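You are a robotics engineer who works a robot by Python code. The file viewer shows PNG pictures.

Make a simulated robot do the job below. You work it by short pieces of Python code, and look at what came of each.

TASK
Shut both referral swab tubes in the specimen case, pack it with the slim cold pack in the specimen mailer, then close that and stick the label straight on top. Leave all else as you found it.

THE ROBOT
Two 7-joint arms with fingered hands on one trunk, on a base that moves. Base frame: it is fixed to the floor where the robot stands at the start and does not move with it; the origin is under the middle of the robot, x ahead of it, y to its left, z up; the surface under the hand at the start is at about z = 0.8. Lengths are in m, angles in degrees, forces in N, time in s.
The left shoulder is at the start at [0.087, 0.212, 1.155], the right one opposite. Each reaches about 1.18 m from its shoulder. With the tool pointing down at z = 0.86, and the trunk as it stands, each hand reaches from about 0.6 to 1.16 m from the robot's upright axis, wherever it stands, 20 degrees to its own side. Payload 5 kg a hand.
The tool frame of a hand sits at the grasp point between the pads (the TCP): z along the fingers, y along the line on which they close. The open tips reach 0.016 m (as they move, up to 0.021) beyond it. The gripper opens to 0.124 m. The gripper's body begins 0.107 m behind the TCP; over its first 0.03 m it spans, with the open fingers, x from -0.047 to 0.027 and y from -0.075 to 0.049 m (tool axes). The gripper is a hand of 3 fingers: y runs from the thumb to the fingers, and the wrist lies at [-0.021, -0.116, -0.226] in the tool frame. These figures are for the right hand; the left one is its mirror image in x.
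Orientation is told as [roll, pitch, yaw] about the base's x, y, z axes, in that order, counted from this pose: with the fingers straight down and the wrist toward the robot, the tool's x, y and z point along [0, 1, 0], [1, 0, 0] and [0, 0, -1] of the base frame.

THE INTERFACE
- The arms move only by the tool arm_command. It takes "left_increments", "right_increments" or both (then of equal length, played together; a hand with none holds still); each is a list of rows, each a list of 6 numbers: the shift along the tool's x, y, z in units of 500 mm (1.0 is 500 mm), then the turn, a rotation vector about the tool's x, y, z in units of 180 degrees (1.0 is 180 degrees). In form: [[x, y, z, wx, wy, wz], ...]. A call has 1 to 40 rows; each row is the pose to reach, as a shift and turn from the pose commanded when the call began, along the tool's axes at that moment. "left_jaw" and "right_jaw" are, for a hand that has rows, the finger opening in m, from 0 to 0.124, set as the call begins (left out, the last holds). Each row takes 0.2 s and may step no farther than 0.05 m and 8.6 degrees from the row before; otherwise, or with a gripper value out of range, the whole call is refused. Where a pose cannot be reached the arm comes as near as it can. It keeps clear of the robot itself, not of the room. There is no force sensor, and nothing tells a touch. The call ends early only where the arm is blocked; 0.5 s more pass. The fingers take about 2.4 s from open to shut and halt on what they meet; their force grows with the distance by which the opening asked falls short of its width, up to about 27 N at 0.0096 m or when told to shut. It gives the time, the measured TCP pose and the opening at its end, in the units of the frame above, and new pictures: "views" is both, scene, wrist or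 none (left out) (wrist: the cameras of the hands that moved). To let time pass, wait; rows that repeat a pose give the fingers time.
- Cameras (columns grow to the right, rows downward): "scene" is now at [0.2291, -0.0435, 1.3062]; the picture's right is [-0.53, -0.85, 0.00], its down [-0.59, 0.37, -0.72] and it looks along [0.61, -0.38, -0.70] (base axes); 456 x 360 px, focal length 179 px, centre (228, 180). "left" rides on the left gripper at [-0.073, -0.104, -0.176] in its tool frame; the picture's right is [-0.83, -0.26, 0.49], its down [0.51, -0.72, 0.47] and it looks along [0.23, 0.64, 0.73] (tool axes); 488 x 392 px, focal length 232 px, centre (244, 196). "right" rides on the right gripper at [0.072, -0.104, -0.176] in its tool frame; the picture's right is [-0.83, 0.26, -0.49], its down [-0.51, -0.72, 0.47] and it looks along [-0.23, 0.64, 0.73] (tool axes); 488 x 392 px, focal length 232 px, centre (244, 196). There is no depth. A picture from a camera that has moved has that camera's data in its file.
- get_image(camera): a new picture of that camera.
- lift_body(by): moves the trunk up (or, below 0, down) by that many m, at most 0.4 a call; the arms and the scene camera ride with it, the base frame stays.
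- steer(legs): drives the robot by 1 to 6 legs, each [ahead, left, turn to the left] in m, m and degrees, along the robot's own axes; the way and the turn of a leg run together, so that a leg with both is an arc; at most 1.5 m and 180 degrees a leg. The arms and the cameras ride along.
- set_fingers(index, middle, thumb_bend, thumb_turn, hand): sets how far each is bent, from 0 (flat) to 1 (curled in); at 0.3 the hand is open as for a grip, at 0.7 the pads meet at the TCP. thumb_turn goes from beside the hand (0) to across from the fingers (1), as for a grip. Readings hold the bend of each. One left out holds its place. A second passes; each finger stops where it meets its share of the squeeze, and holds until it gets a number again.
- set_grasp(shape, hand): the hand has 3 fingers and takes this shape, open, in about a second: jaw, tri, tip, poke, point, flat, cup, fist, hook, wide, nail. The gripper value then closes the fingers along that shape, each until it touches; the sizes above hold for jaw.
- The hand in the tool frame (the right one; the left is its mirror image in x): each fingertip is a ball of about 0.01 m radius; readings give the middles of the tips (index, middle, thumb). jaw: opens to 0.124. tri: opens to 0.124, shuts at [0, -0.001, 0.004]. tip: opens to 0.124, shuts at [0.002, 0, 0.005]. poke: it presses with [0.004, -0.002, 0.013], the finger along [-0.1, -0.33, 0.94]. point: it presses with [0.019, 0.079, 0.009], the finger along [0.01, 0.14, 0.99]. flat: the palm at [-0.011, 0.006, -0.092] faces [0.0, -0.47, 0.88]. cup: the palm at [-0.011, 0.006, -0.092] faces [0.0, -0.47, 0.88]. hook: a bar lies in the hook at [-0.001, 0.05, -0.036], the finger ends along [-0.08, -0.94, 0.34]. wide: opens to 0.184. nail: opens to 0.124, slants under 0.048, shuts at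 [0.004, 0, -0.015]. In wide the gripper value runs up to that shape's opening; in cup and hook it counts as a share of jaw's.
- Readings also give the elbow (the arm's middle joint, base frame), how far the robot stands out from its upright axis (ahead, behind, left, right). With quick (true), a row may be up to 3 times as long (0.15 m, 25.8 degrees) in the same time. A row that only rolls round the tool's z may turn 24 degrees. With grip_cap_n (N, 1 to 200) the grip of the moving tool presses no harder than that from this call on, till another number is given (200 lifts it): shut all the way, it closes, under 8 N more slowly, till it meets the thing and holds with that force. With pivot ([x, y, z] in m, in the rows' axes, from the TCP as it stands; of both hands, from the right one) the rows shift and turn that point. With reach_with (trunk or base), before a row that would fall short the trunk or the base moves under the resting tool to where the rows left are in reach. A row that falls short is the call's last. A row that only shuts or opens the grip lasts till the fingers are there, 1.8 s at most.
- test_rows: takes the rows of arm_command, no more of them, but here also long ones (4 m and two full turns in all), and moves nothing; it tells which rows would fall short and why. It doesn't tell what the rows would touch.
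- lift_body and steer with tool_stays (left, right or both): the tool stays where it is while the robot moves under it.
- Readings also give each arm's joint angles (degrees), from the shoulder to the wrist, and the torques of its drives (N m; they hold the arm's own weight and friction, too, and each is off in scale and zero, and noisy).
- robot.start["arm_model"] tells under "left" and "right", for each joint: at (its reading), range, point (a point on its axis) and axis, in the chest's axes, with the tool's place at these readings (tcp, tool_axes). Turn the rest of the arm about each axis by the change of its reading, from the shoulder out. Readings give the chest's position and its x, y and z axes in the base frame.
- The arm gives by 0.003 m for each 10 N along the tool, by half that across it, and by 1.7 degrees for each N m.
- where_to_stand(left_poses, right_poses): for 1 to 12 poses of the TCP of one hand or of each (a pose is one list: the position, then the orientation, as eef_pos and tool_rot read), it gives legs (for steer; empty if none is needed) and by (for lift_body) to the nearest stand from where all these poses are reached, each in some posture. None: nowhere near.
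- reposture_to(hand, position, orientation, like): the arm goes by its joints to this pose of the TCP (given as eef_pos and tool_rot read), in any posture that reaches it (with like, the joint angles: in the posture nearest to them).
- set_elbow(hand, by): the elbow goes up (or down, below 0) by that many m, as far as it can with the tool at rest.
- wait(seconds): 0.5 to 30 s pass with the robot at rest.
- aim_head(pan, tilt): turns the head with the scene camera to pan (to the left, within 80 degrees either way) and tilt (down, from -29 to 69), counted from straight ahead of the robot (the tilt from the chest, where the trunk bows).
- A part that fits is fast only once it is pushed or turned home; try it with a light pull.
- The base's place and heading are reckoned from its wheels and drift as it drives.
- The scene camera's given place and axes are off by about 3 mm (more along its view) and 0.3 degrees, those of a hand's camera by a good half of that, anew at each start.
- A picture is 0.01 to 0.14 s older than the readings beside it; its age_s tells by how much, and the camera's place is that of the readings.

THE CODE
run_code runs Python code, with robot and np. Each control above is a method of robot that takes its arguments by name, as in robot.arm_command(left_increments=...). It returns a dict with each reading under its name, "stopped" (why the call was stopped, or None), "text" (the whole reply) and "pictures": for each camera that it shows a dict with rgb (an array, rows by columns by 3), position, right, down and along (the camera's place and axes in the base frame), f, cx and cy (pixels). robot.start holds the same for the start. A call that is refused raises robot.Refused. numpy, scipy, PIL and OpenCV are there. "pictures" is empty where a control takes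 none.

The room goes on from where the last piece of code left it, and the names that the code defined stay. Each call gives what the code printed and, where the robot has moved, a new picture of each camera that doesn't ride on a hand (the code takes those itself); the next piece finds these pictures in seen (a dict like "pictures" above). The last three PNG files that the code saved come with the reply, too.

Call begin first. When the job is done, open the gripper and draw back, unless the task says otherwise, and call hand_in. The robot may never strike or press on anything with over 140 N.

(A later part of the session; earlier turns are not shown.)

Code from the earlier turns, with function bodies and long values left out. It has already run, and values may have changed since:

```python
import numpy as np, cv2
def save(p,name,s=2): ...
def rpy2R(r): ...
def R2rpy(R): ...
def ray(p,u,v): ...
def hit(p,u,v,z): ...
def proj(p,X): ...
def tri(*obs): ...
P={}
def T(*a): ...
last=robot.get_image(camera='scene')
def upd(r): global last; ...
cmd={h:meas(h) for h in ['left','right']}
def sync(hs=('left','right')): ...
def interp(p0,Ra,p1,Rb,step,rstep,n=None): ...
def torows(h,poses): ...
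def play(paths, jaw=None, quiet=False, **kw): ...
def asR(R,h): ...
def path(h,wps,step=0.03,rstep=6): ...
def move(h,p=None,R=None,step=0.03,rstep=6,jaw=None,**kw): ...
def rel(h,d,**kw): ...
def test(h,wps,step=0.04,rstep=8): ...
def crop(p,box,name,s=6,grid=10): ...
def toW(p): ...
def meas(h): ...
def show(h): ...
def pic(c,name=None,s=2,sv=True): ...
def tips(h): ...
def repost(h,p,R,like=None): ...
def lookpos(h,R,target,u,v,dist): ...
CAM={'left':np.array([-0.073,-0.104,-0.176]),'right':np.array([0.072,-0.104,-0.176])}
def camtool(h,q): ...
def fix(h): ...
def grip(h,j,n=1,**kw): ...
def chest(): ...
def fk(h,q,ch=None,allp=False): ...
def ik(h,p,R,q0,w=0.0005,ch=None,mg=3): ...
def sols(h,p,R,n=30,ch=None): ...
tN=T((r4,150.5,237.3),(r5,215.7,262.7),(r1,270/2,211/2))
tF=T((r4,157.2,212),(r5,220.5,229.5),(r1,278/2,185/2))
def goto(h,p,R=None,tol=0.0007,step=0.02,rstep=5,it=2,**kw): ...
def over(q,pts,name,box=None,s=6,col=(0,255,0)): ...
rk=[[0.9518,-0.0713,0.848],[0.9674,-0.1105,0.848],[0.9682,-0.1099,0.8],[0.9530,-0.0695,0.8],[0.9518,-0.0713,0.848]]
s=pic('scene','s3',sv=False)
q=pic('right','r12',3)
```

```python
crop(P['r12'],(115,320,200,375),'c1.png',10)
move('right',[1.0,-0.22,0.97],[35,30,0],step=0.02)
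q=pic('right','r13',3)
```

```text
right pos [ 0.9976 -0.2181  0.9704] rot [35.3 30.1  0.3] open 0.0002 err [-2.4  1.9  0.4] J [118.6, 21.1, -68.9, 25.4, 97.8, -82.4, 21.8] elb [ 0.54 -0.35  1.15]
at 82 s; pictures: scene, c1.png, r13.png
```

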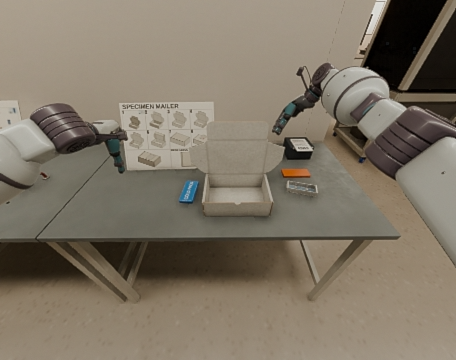

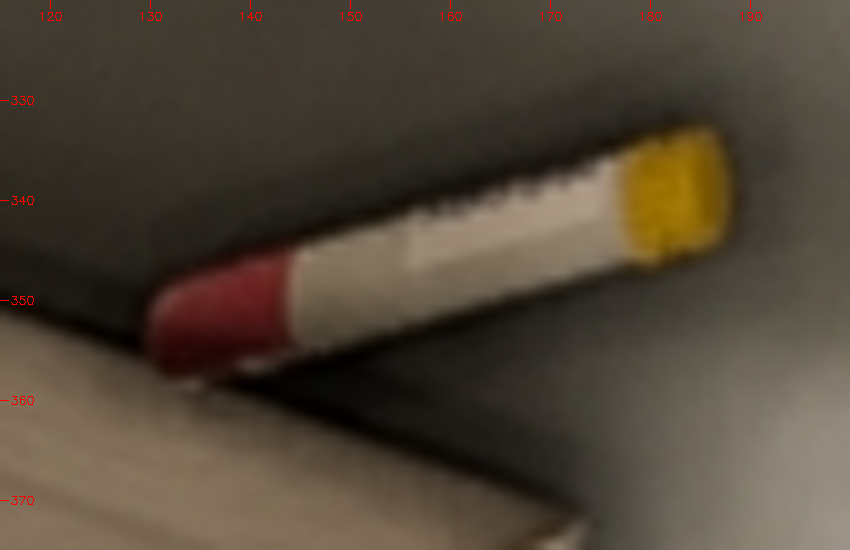

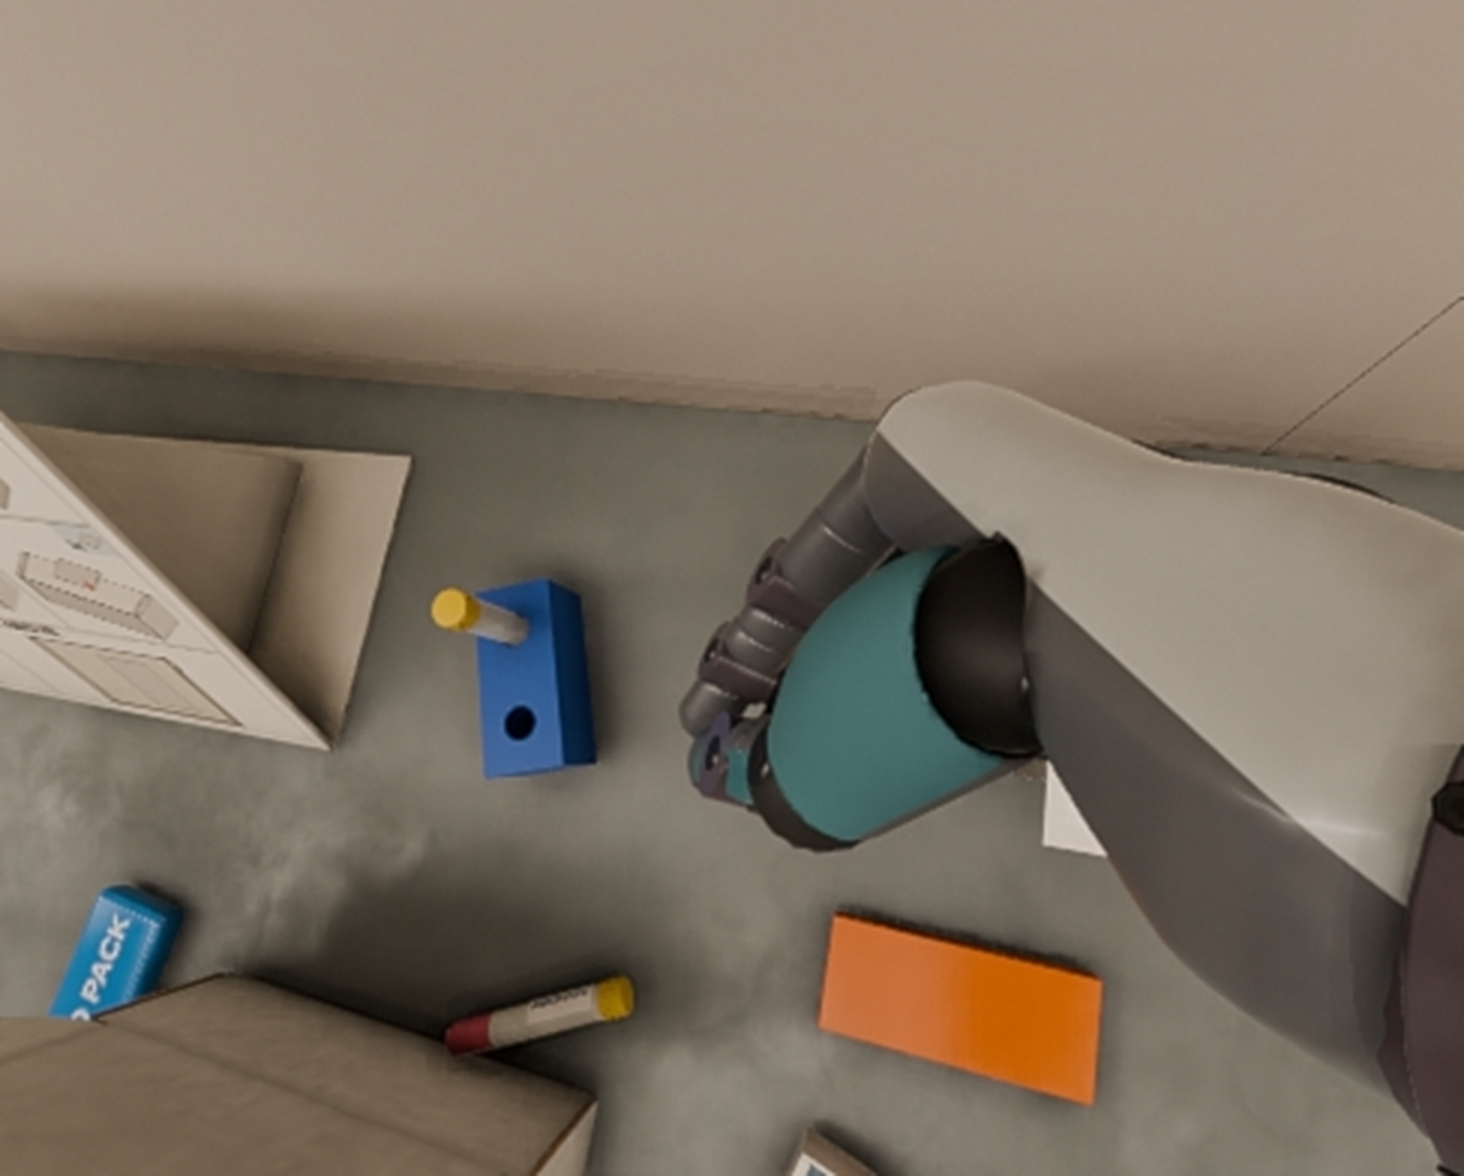

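```python
r12,r13=P['r12'],P['r13']
crop(r13,(140,315,225,375),'c1.png',10)
print(hit(r12,186.3,338.7,0.8075),hit(r12,130.3,353.3,0.8065))
print(hit(r13,209.7,332,0.8075),hit(r13,149,347,0.8065))
print('box corner',hit(r12,173.5,372,0.8),hit(r13,598/3,1101/3,0.8),hit(r13,232/3,973/3,0.8))
tF=T((r12,459/3,664/3),(r13,450/3,609/3),(P['r8'],236,194));T((r12,496/3,768/3),(r13,519/3,722/3),(P['r10'],590/2,599/2))
T((r12,740/3,941/3),(r13,835/3,913/3),(P['r11'],246/2,314/2))
T((r12,953/3,997/3),(r13,1101/3,979/3),(P['r11'],401/2,377/2))
T((r12,945/3,1108/3),(r13,1092/3,1104/3),(P['r11'],390/2,433/2))
T((r12,723/3,1040/3),(r13,820/3,1025/3),(P['r11'],220/2,376/2))
```

```text
[ 0.8587 -0.1565  0.8075] [ 0.812  -0.0641  0.8065]
[ 0.8578 -0.1565  0.8075] [ 0.8106 -0.0634  0.8065]
box corner [ 0.8064 -0.1493  0.8   ] [ 0.8039 -0.1496  0.8   ] [0.8042 0.0846 0.8   ]
[ 1.0265 -0.0658  0.9071] [array([-0.2, -0.2]), array([-0.2,  0.3]), array([ 0.7, -0. ])]
[ 0.9813 -0.0776  0.8421] [array([-0.5,  0.1]), array([-0.1, -0.2]), array([0.9, 0.1])]
[ 0.9221 -0.2515  0.8103] [array([-0.1,  0.2]), array([ 0.1, -0.2]), array([-0. , -0.1])]
[ 0.9236 -0.372   0.812 ] [array([-0.5,  0.1]), array([ 0.6, -0.1]), array([-0. ,  0.1])]
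[ 0.8727 -0.3727  0.8107] [array([-0.9, -0.1]), array([ 0.2, -0.5]), array([0.7, 0.4])]
[ 0.8715 -0.2526  0.8093] [array([-0.7,  0.1]), array([ 0. , -0.5]), array([1. , 0.5])]
at 82 s; pictures: c1.png
```

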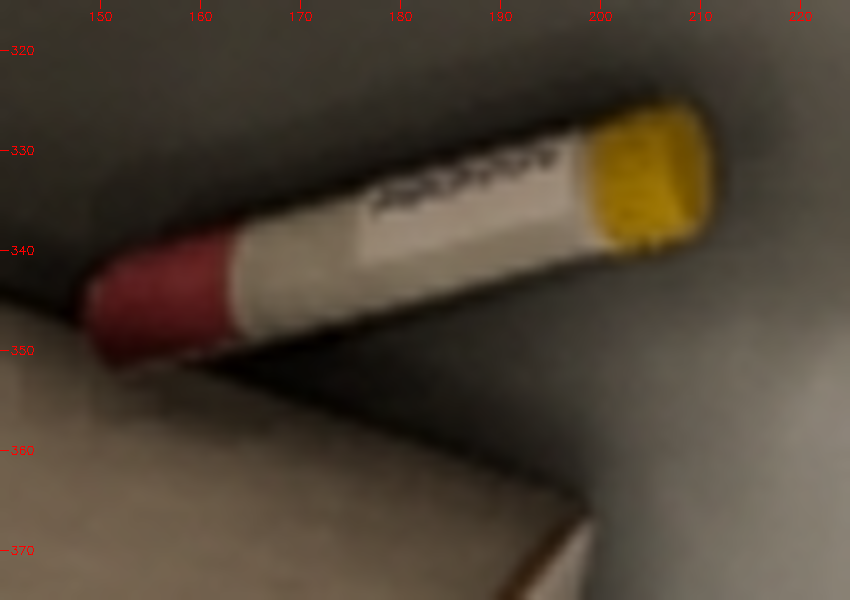

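```python
fix('right')
move('right',[0.93,-0.26,0.96],[40,10,15],step=0.02)
upd(robot.set_grasp(shape='tip',hand='right')); grip('right',0.03,2)
capE=np.array([0.8582,-0.1565,0.8075]);botE=np.array([0.8113,-0.0637,0.8065]);u=(capE-botE);Lt=np.linalg.norm(u);u/=Lt;print(Lt,u)
yaw=np.degrees(np.arctan2(u[0],-u[1]));Rg1=rpy2R([45,0,yaw])
c=capE-u*0.024; c[2]=0.8100
g1=c-Rg1@np.array([0.001,-0.0007,0.004]);print(g1)
pre=g1-Rg1[:,2]*0.06+[0.015,0,0]
test('right',[(pre,Rg1),(g1,Rg1)])
goto('right',pre,Rg1)
q=pic('right','r14',sv=False);over(q,[[capE,botE],[c]],'c1.png',s=2)
```

```text
right pos [ 0.9296 -0.2643  0.9602] rot [39.8 10.  15.2] open 0.0002 err [-0.4 -4.3  0.2] J [106.2, 41.6, -60.8, 59.0, 104.6, -69.8, 11.2] elb [ 0.46 -0.5   1.08]
right open 0.0321 tip [0.6, 0.93, 0.6, 1.0] [[0.0018, 0.0259, 0.0048], [-0.0127, -0.0052, -0.057], [0.0004, -0.0263, 0.0027]]
0.1039829312916307 [ 0.451  -0.8925  0.0096]
[ 0.8496 -0.1379  0.8121]
every row is in reach
right fingertips at the last pose, as now bent (base frame): [[0.787, -0.388, 0.81], [0.766, -0.447, 0.843], [0.737, -0.399, 0.81]]
right pos [ 0.8849 -0.1776  0.8535] rot [45.4  0.3 26.6] open 0.0321 err [ 1.2 -1.9 -1. ] J [92.3, 39.8, -55.4, 65.6, 111.5, -61.1, -4.2] elb [ 0.43 -0.49  0.99]
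at 90 s; pictures: scene, c1.png
```

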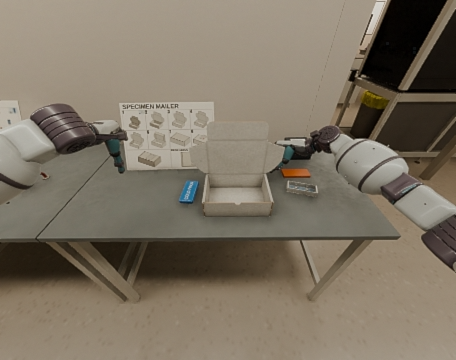

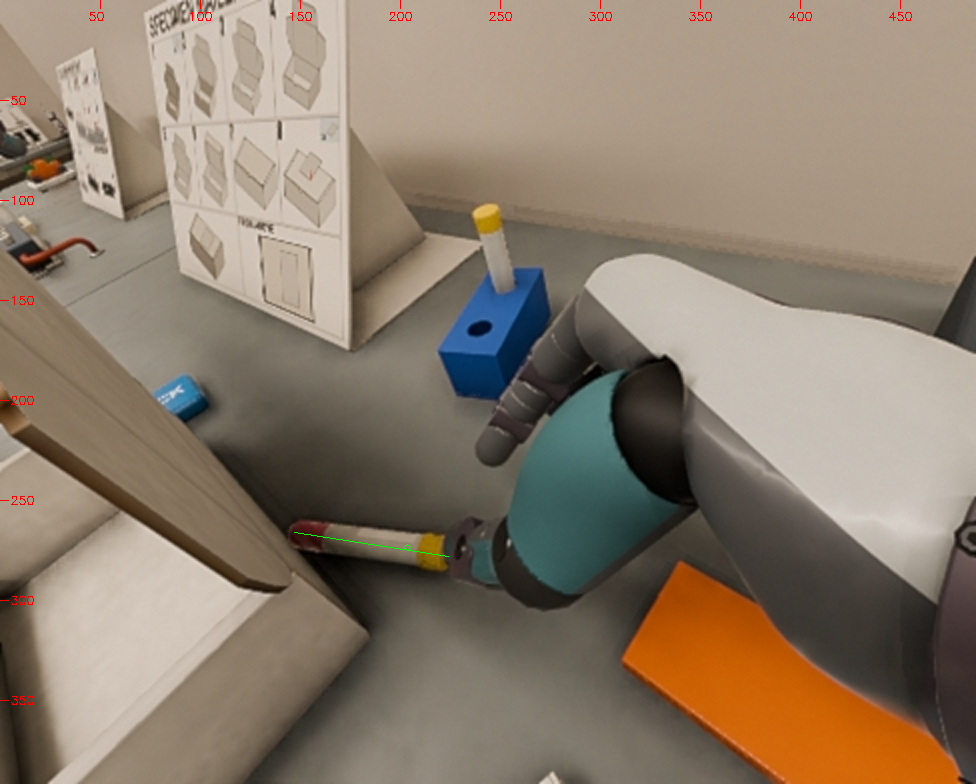

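```python
over(q,[[capE,botE],[c]],'c1.png',(135,240,245,300),8)
goto('right',g1+[0.003,-0.004,0.02],Rg1,step=0.01)
q=pic('right','r15',sv=False);over(q,[[capE,botE],[c]]+[[t] for t in tips('right')],'c2.png',(155,200,285,300),8)
save(q,'c3.png',2)
```

```text
right pos [ 0.8516 -0.1431  0.8306] rot [45.3  0.  26.6] open 0.0321 err [-1.  -1.2 -1.5] J [89.1, 41.8, -57.3, 73.9, 109.7, -55.5, 0.0] elb [ 0.41 -0.51  0.98]
at 93 s; pictures: scene, c1.png, c2.png, c3.png
```

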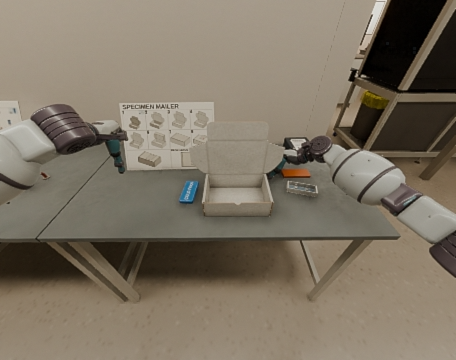

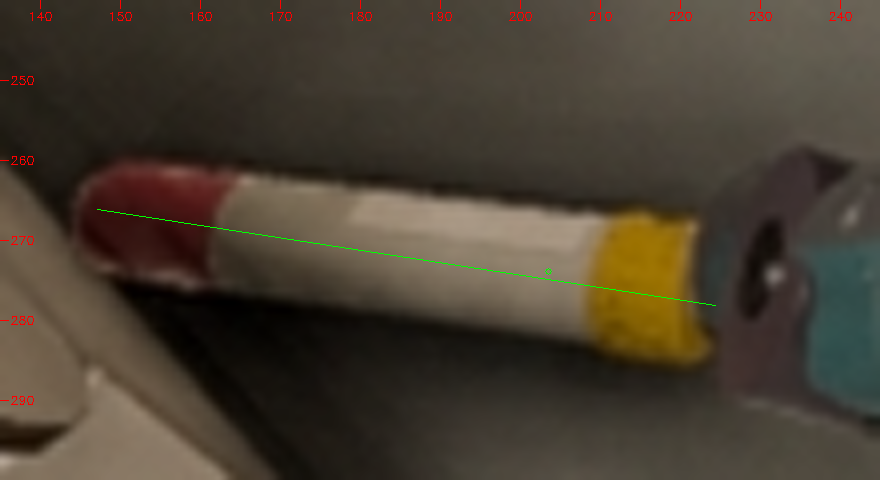

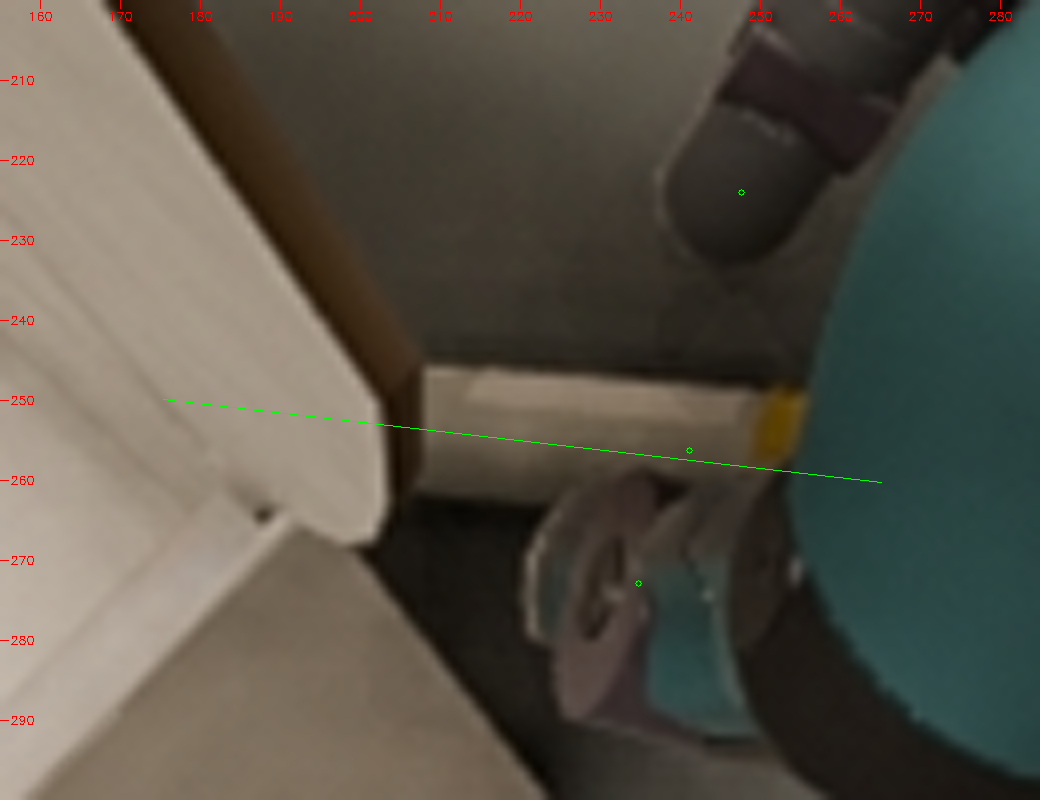

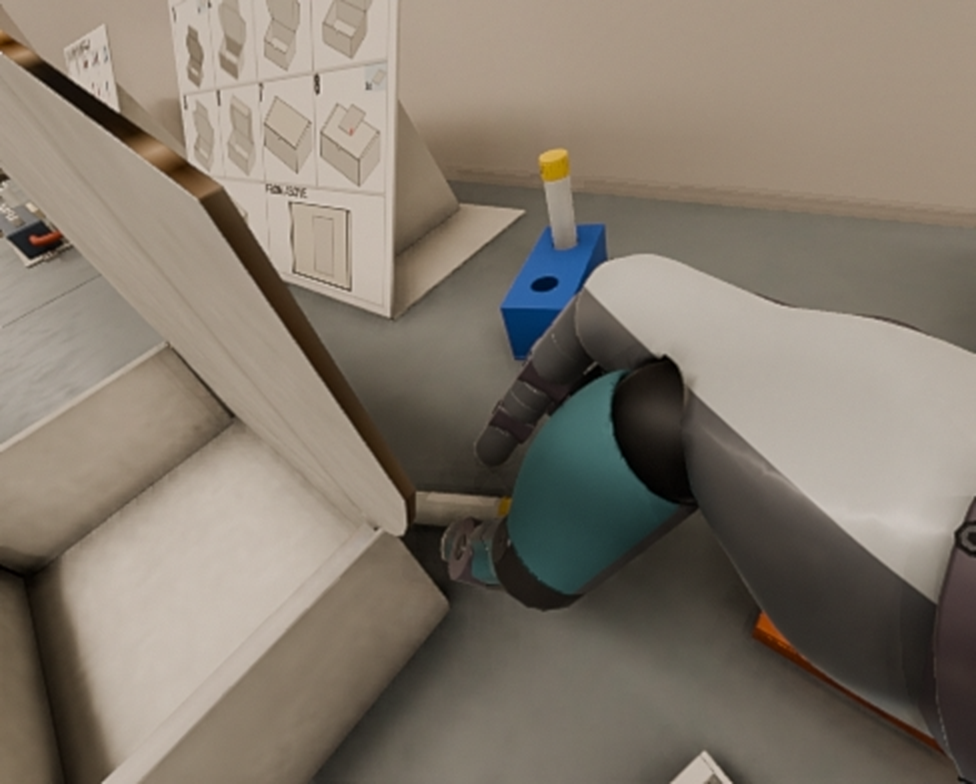

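```python
g1b=g1+Rg1[:,1]*0.001
goto('right',g1b+[0,0,0.006],Rg1,step=0.005)
move('right',g1b+[0,0,-0.0005],Rg1,step=0.003)
qa=pic('right','r16',sv=False);print(camtool('right',qa)[0],tips('right'))
grip('right',0.0,4,grip_cap_n=6)
q=pic('right','r17',sv=False)
over(qa,[[capE,botE],[c]],'c1.png',(155,200,285,300),8);over(q,[[capE,botE],[c]]+[[t] for t in tips('right')],'c2.png',(155,200,285,300),8)
```

```text
right pos [ 0.8497 -0.1383  0.8191] rot [44.9  0.2 26.6] open 0.0321 err [-0.8 -0.8  1. ] J [88.4, 41.4, -57.4, 73.9, 108.9, -54.9, 0.0] elb [ 0.41 -0.51  0.97]
right pos [ 0.8513 -0.1388  0.8151] rot [44.9  0.2 26.6] open 0.0322 err [ 0.8 -1.4  3.5] J [88.2, 41.1, -57.3, 73.4, 108.9, -55.1, -0.5] elb [ 0.41 -0.51  0.97]
[ 0.8494 -0.1385  0.8157] [[ 0.8723 -0.1231  0.8129]
 [ 0.8688 -0.1851  0.8465]
 [ 0.8266 -0.1475  0.8138]]
right open 0.0089 tip [0.67, 1.0, 0.66, 1.0] [[0.0027, 0.0129, 0.0056], [-0.0126, -0.0041, -0.0689], [0.0034, -0.0175, 0.0032]]
at 98 s; pictures: scene, c1.png, c2.png
```

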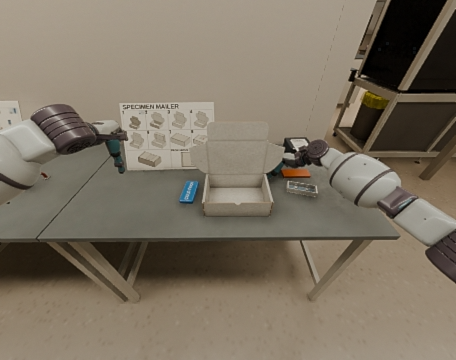

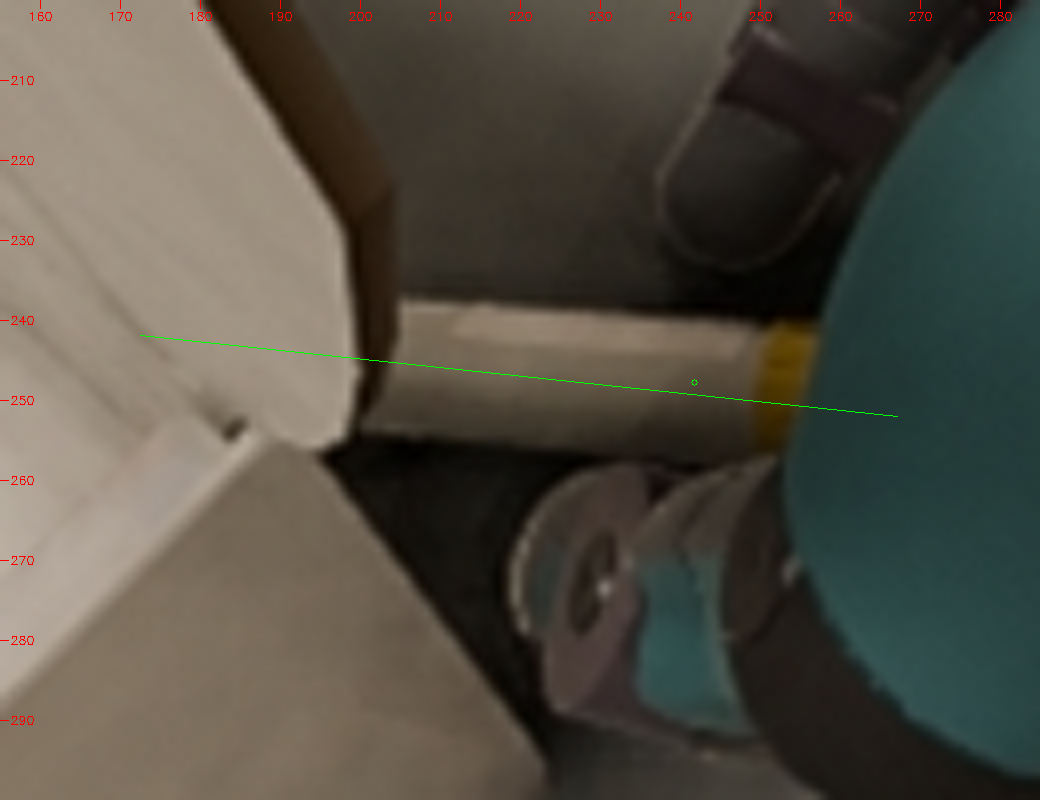

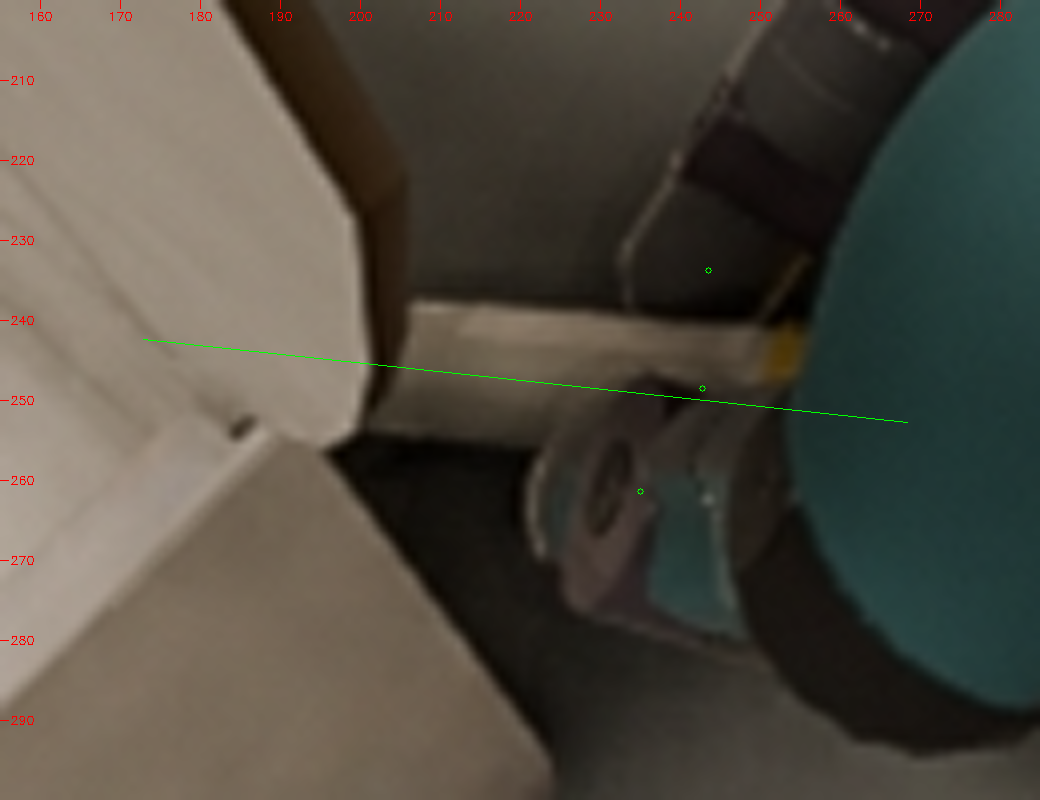

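```python
move('right',g1b+[0.002,-0.004,0.013],Rg1,step=0.003)
qa=pic('right','r18',sv=False);print(last['right_fingertips'])
upd(robot.wait(seconds=2));print(last['right_opening'],last['right_fingertips'])
q=pic('right','r19',sv=False)
over(qa,[[capE,botE],[c]],'c1.png',(155,200,285,300),8);over(q,[[capE,botE],[c]]+[[t] for t in tips('right')],'c2.png',(155,200,285,300),8)
```

```text
right pos [ 0.8539 -0.1423  0.824 ] rot [44.8  0.2 27. ] open 0.008 err [ 1.4 -0.8 -1.1] J [89.2, 41.3, -57.8, 73.2, 109.7, -55.6, -0.8] elb [ 0.41 -0.5   0.98]
[[0.0029, 0.0125, 0.0059], [-0.0124, -0.0043, -0.0662], [0.0013, -0.0167, 0.0039]]
0.008 [[0.0029, 0.0125, 0.0059], [-0.0124, -0.0043, -0.0662], [0.0013, -0.0167, 0.0039]]
at 102 s; pictures: scene, c1.png, c2.png
```

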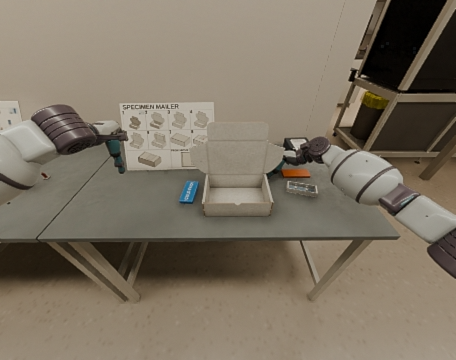

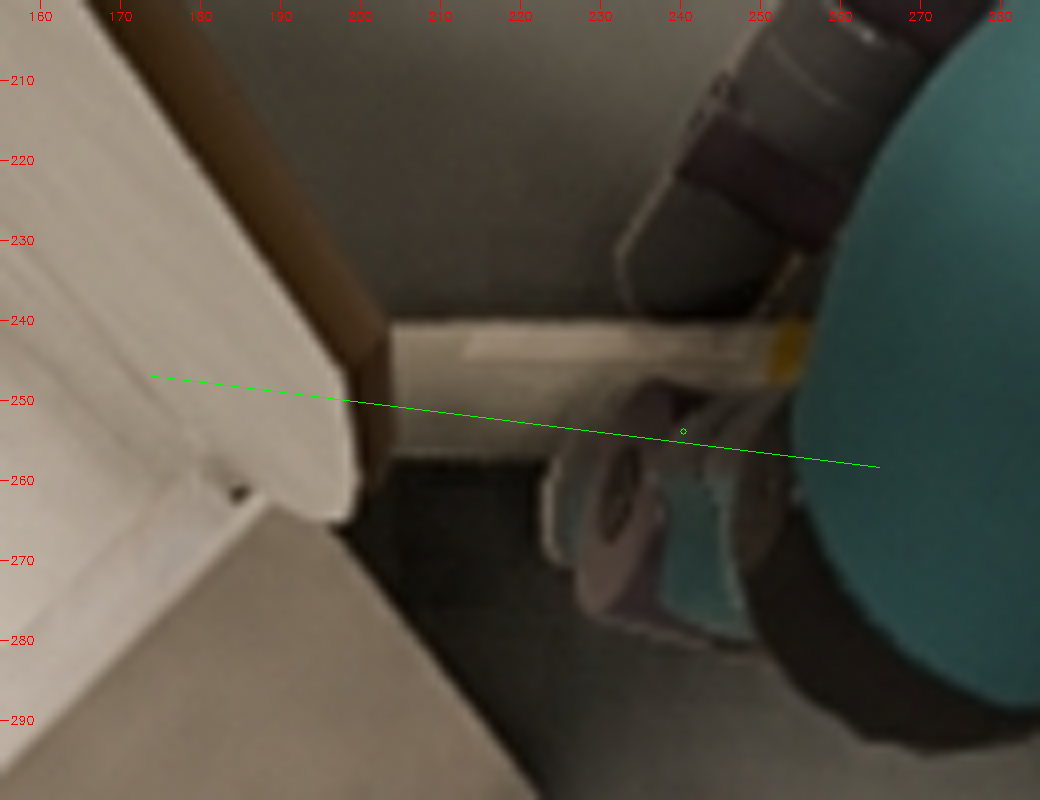

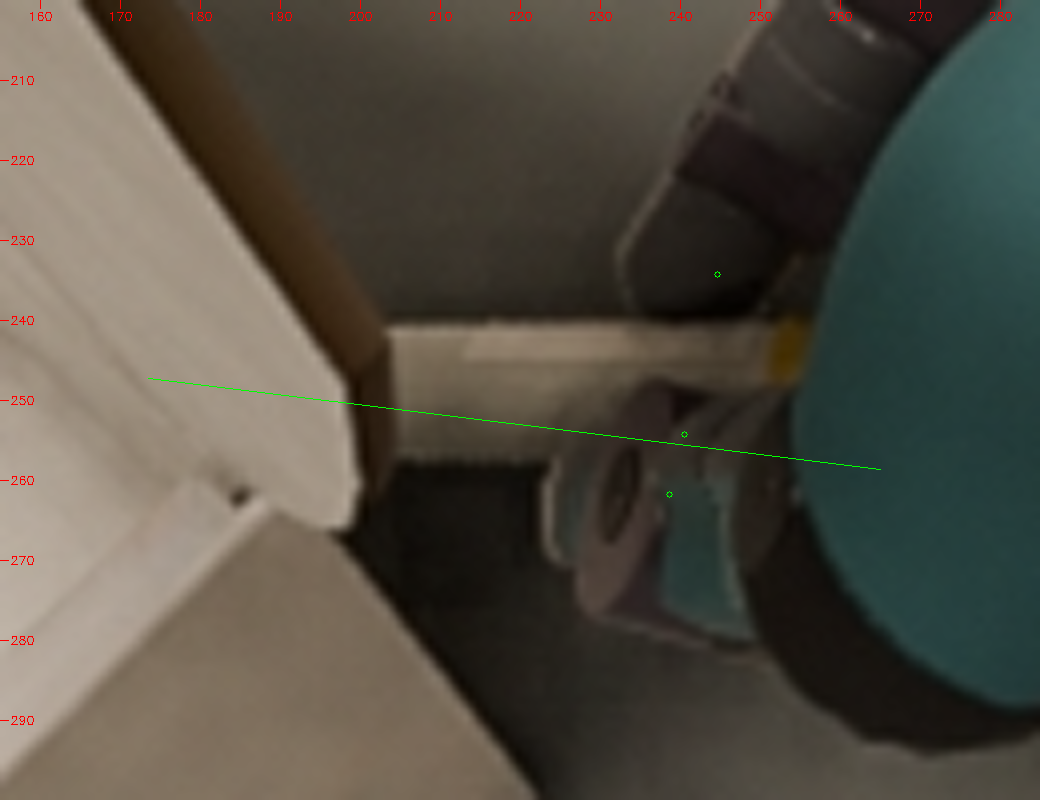

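```python
move('right',[0.875,-0.18,0.835],Rg1,step=0.006)
if last['right_opening']>0.005:
    move('right',[0.885,-0.28,0.86],Rg1,step=0.01)
fix('right')
q=pic('right','r20',2);print(last['right_fingertips'])
s=pic('scene','s4',sv=False);crop(s,(260,130,340,210),'c1.png',10)
```

```text
right pos [ 0.8732 -0.1822  0.8345] rot [44.9  0.3 27. ] open 0.008 err [-1.8 -2.2 -0.5] J [90.5, 40.7, -55.6, 66.9, 111.5, -60.3, -5.2] elb [ 0.42 -0.5   0.98]
right pos [ 0.8842 -0.2808  0.86  ] rot [44.9  0.3 27. ] open 0.008 err [-0.8 -0.8  0. ] J [93.4, 43.3, -53.7, 58.4, 115.8, -68.6, -12.6] elb [ 0.42 -0.52  1.01]
[[0.0029, 0.0125, 0.0059], [-0.0124, -0.0043, -0.0662], [0.0013, -0.0167, 0.0039]]
at 106 s; pictures: scene, r20.png, c1.png
```

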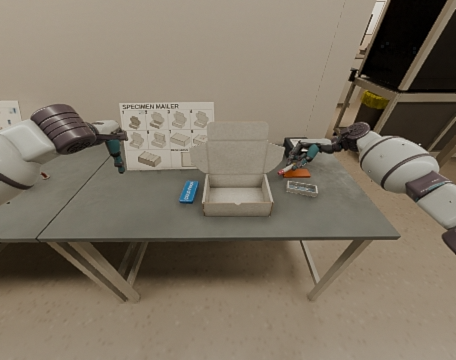

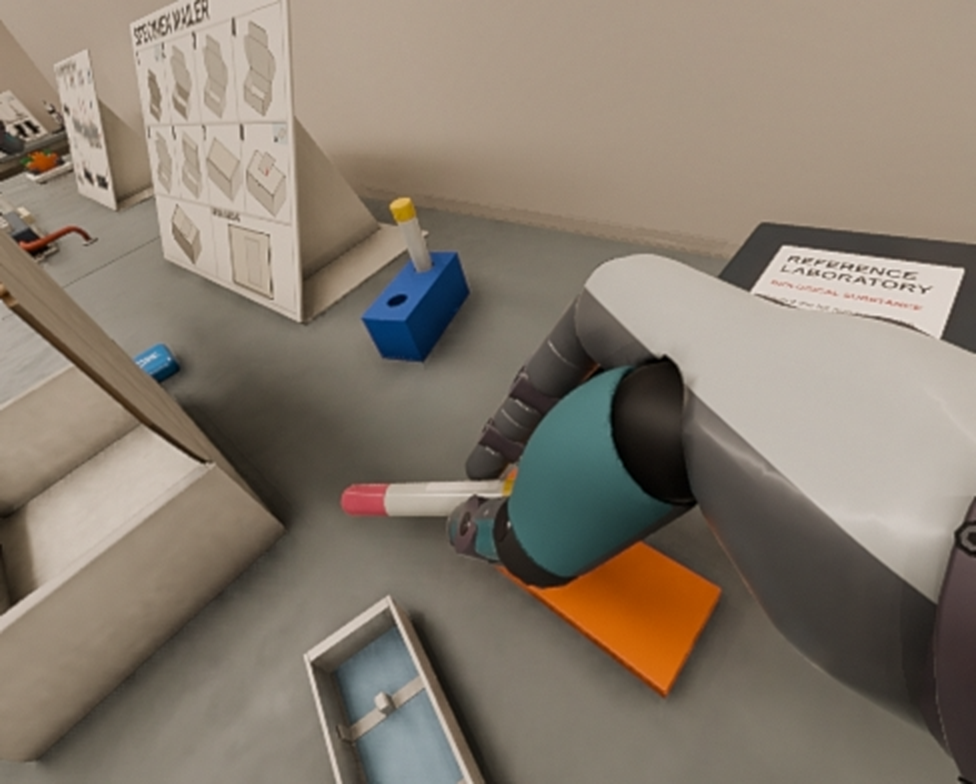

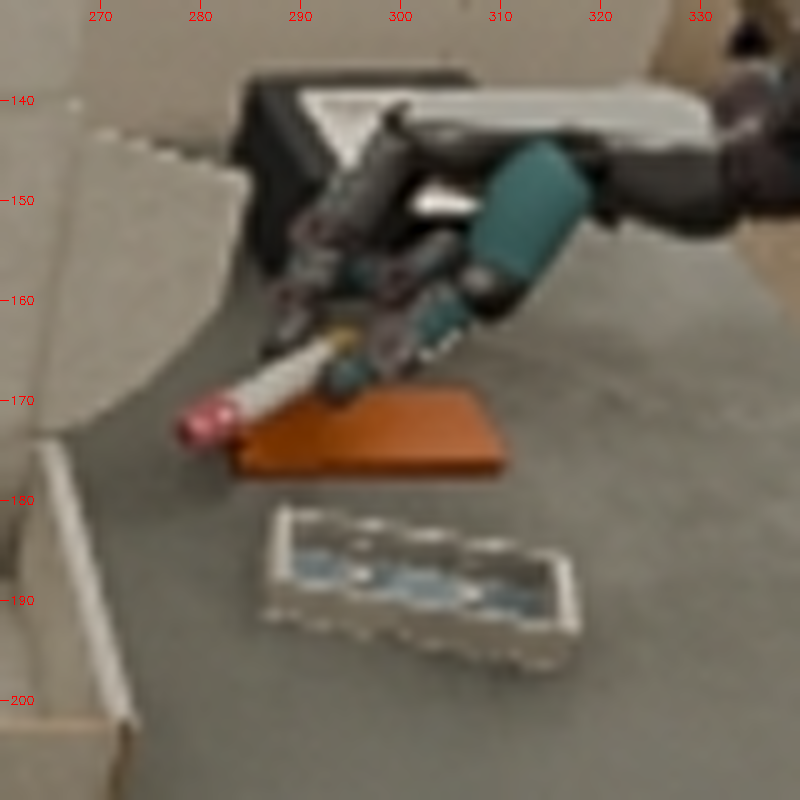

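```python
Rh=rpy2R([36,0,-15.8])
move('right',[0.84,-0.35,0.875],[40,0,5],step=0.01,rstep=3)
goto('right',[0.79,-0.335,0.865],Rh,step=0.01,rstep=3)
q=pic('right','r21',2);print(last['right_fingertips'])
crop(q,(150,215,290,335),'c2.png',8)
s=pic('scene','s5',sv=False);crop(s,(270,140,340,210),'c1.png',12)
```

```text
right pos [ 0.8393 -0.3512  0.8731] rot [40.2  0.1  4.9] open 0.008 err [-0.7 -1.2 -1.9] J [87.3, 61.6, -55.9, 83.5, 105.3, -46.5, 13.5] elb [ 0.31 -0.62  1.04]
right pos [ 0.7911 -0.3374  0.864 ] rot [ 35.9  -0.1 -15.8] open 0.008 err [ 1.1 -2.4 -1. ] J [85.3, 70.6, -61.6, 105.0, 65.1, -37.8, 66.1] elb [ 0.25 -0.65  1.07]
[[0.0029, 0.0125, 0.0059], [-0.0124, -0.0043, -0.0662], [0.0013, -0.0167, 0.0039]]
at 112 s; pictures: scene, r21.png, c2.png, c1.png
```

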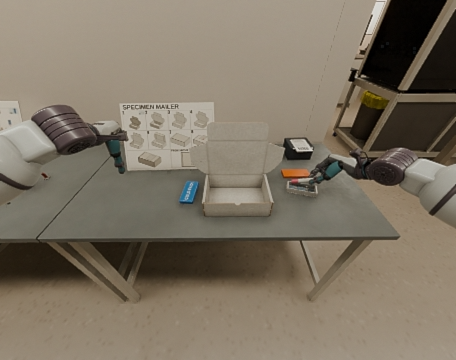

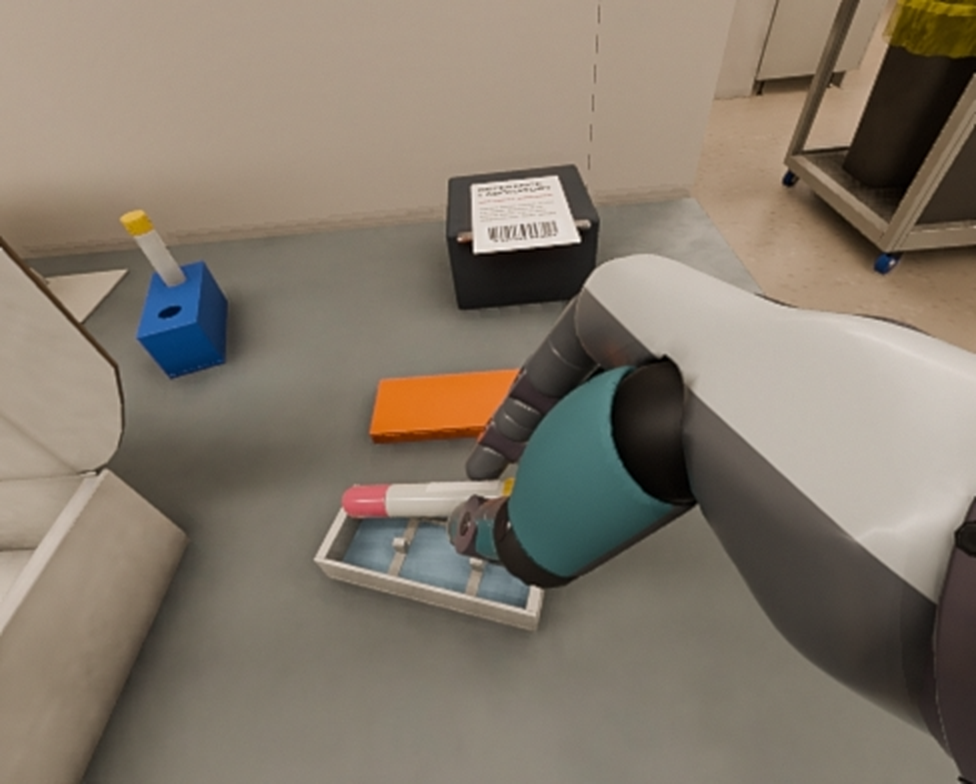

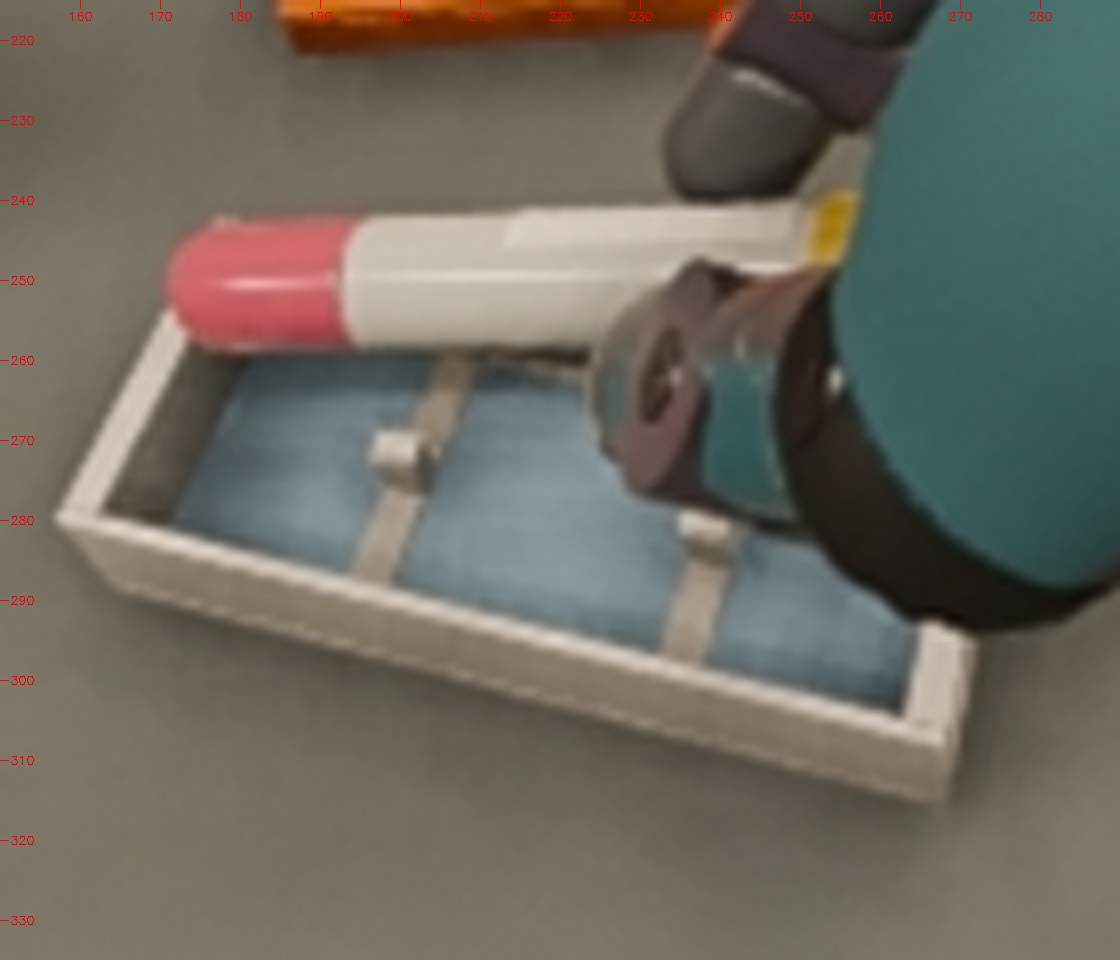

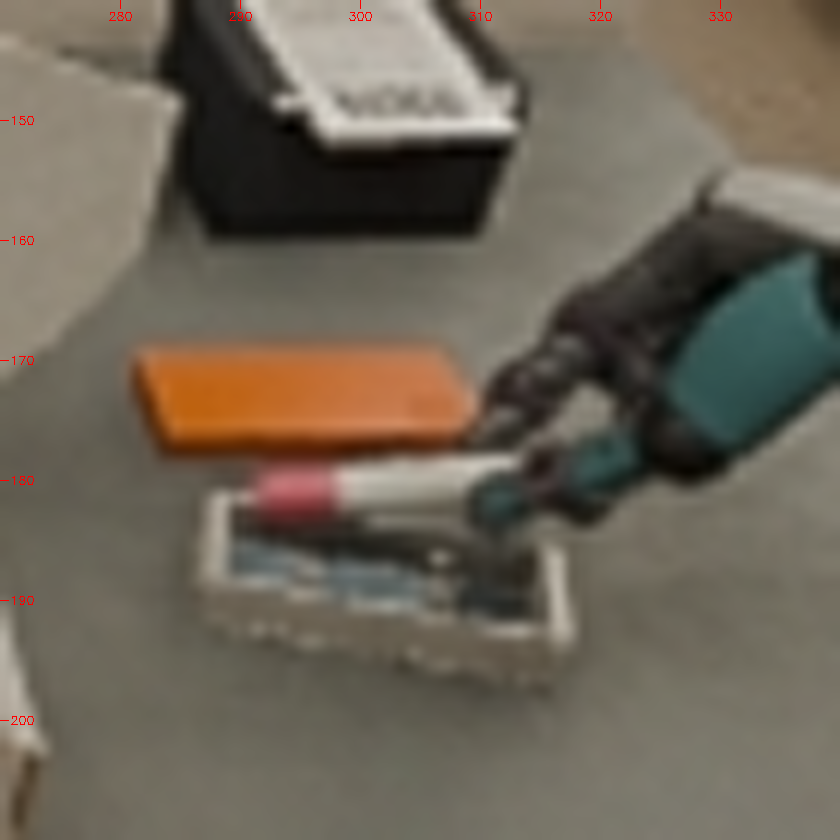

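```python
fix('left');print(cmd['left'][0])
Rl=[0,-25,-25]
pl=lookpos('left',Rl,[0.785,-0.30,0.83],380,200,0.38);print(pl,pl+rpy2R(Rl)@CAM['left'],pl+rpy2R(Rl)@[0.021,-0.116,-0.226])
test('left',[([0.62,0.25,1.05],[0,-20,0]),(pl+[-0.03,0.1,0.08],Rl),(pl,Rl)])
q,e=ik('left',pl,Rl,last['left_joint angles']);print(q,e,fk('left',q,allp=True)[2])
```

```text
[0.7949 0.3795 0.9791]
[ 0.7454 -0.1121  0.9538] [ 0.5617 -0.107   1.0693] [ 0.5724 -0.0083  1.1096]
every row is in reach
left fingertips at the last pose, as now bent (base frame): [[0.717, -0.389, 0.982], [0.735, -0.371, 0.981], [0.628, -0.294, 0.923]]
[102.1233  29.9626 -75.3792 117.6879  22.6155 -69.5438  63.7782] 0.0010626260229594595 [[ 0.0847  0.1273  1.1669]
 [ 0.0846  0.2111  1.1669]
 [ 0.2015  0.283   1.1245]
 [ 0.4936  0.4202  1.0285]
 [ 0.5427  0.2845  1.0488]
 [ 0.5729 -0.0081  1.1092]
 [ 0.617  -0.0286  1.0834]]
at 112 s; pictures: scene
```

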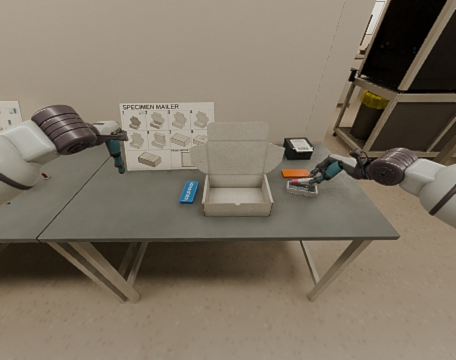

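```python
move('left',[0.62,0.25,1.05],[0,-20,0],jaw=0.0)
LV=(np.array([0.68,-0.15,0.95]),[0,-25,-30])
move('left',LV[0]+[-0.03,0.1,0.08],LV[1]);move('left',*LV)
ql=pic('left','l3',2);fix('right');q=pic('right','r22',sv=False);show('right')
uv=proj(ql,np.array([0.785,-0.30,0.83])).astype(int);print(uv);crop(ql,(uv[0]-55,uv[1]-50,uv[0]+55,uv[1]+50),'c1.png',10)
```

```text
left pos [0.6178 0.2483 1.0482] rot [ -0.3 -20.3   0.5] open 0.0728 err [-2.2 -1.7 -1.8] J [95.5, 72.3, -51.8, 143.9, 42.6, -81.1, 67.6] elb [0.25 0.66 1.11]
left pos [ 0.6524 -0.051   1.0311] rot [  0.  -25.2 -29.6] open 0.0 err [ 2.4 -1.   1.1] J [100.2, 38.1, -63.6, 133.7, 32.9, -76.4, 57.5] elb [0.46 0.48 1.03]
left pos [ 0.6795 -0.1493  0.9493] rot [ -0.1 -25.1 -29.7] open 0.0 err [-0.5  0.7 -0.7] J [95.5, 26.0, -71.0, 123.4, 19.9, -74.7, 59.6] elb [0.49 0.39 0.97]
right pos [ 0.7904 -0.3357  0.8641] rot [ 35.9  -0.1 -15.7] open 0.008 err [ 0.3 -1.  -0.9] J [86.0, 70.8, -62.4, 105.2, 65.1, -37.7, 66.4] elb [ 0.25 -0.65  1.07]
[319 207]
at 118 s; pictures: scene, l3.png, c1.png
```

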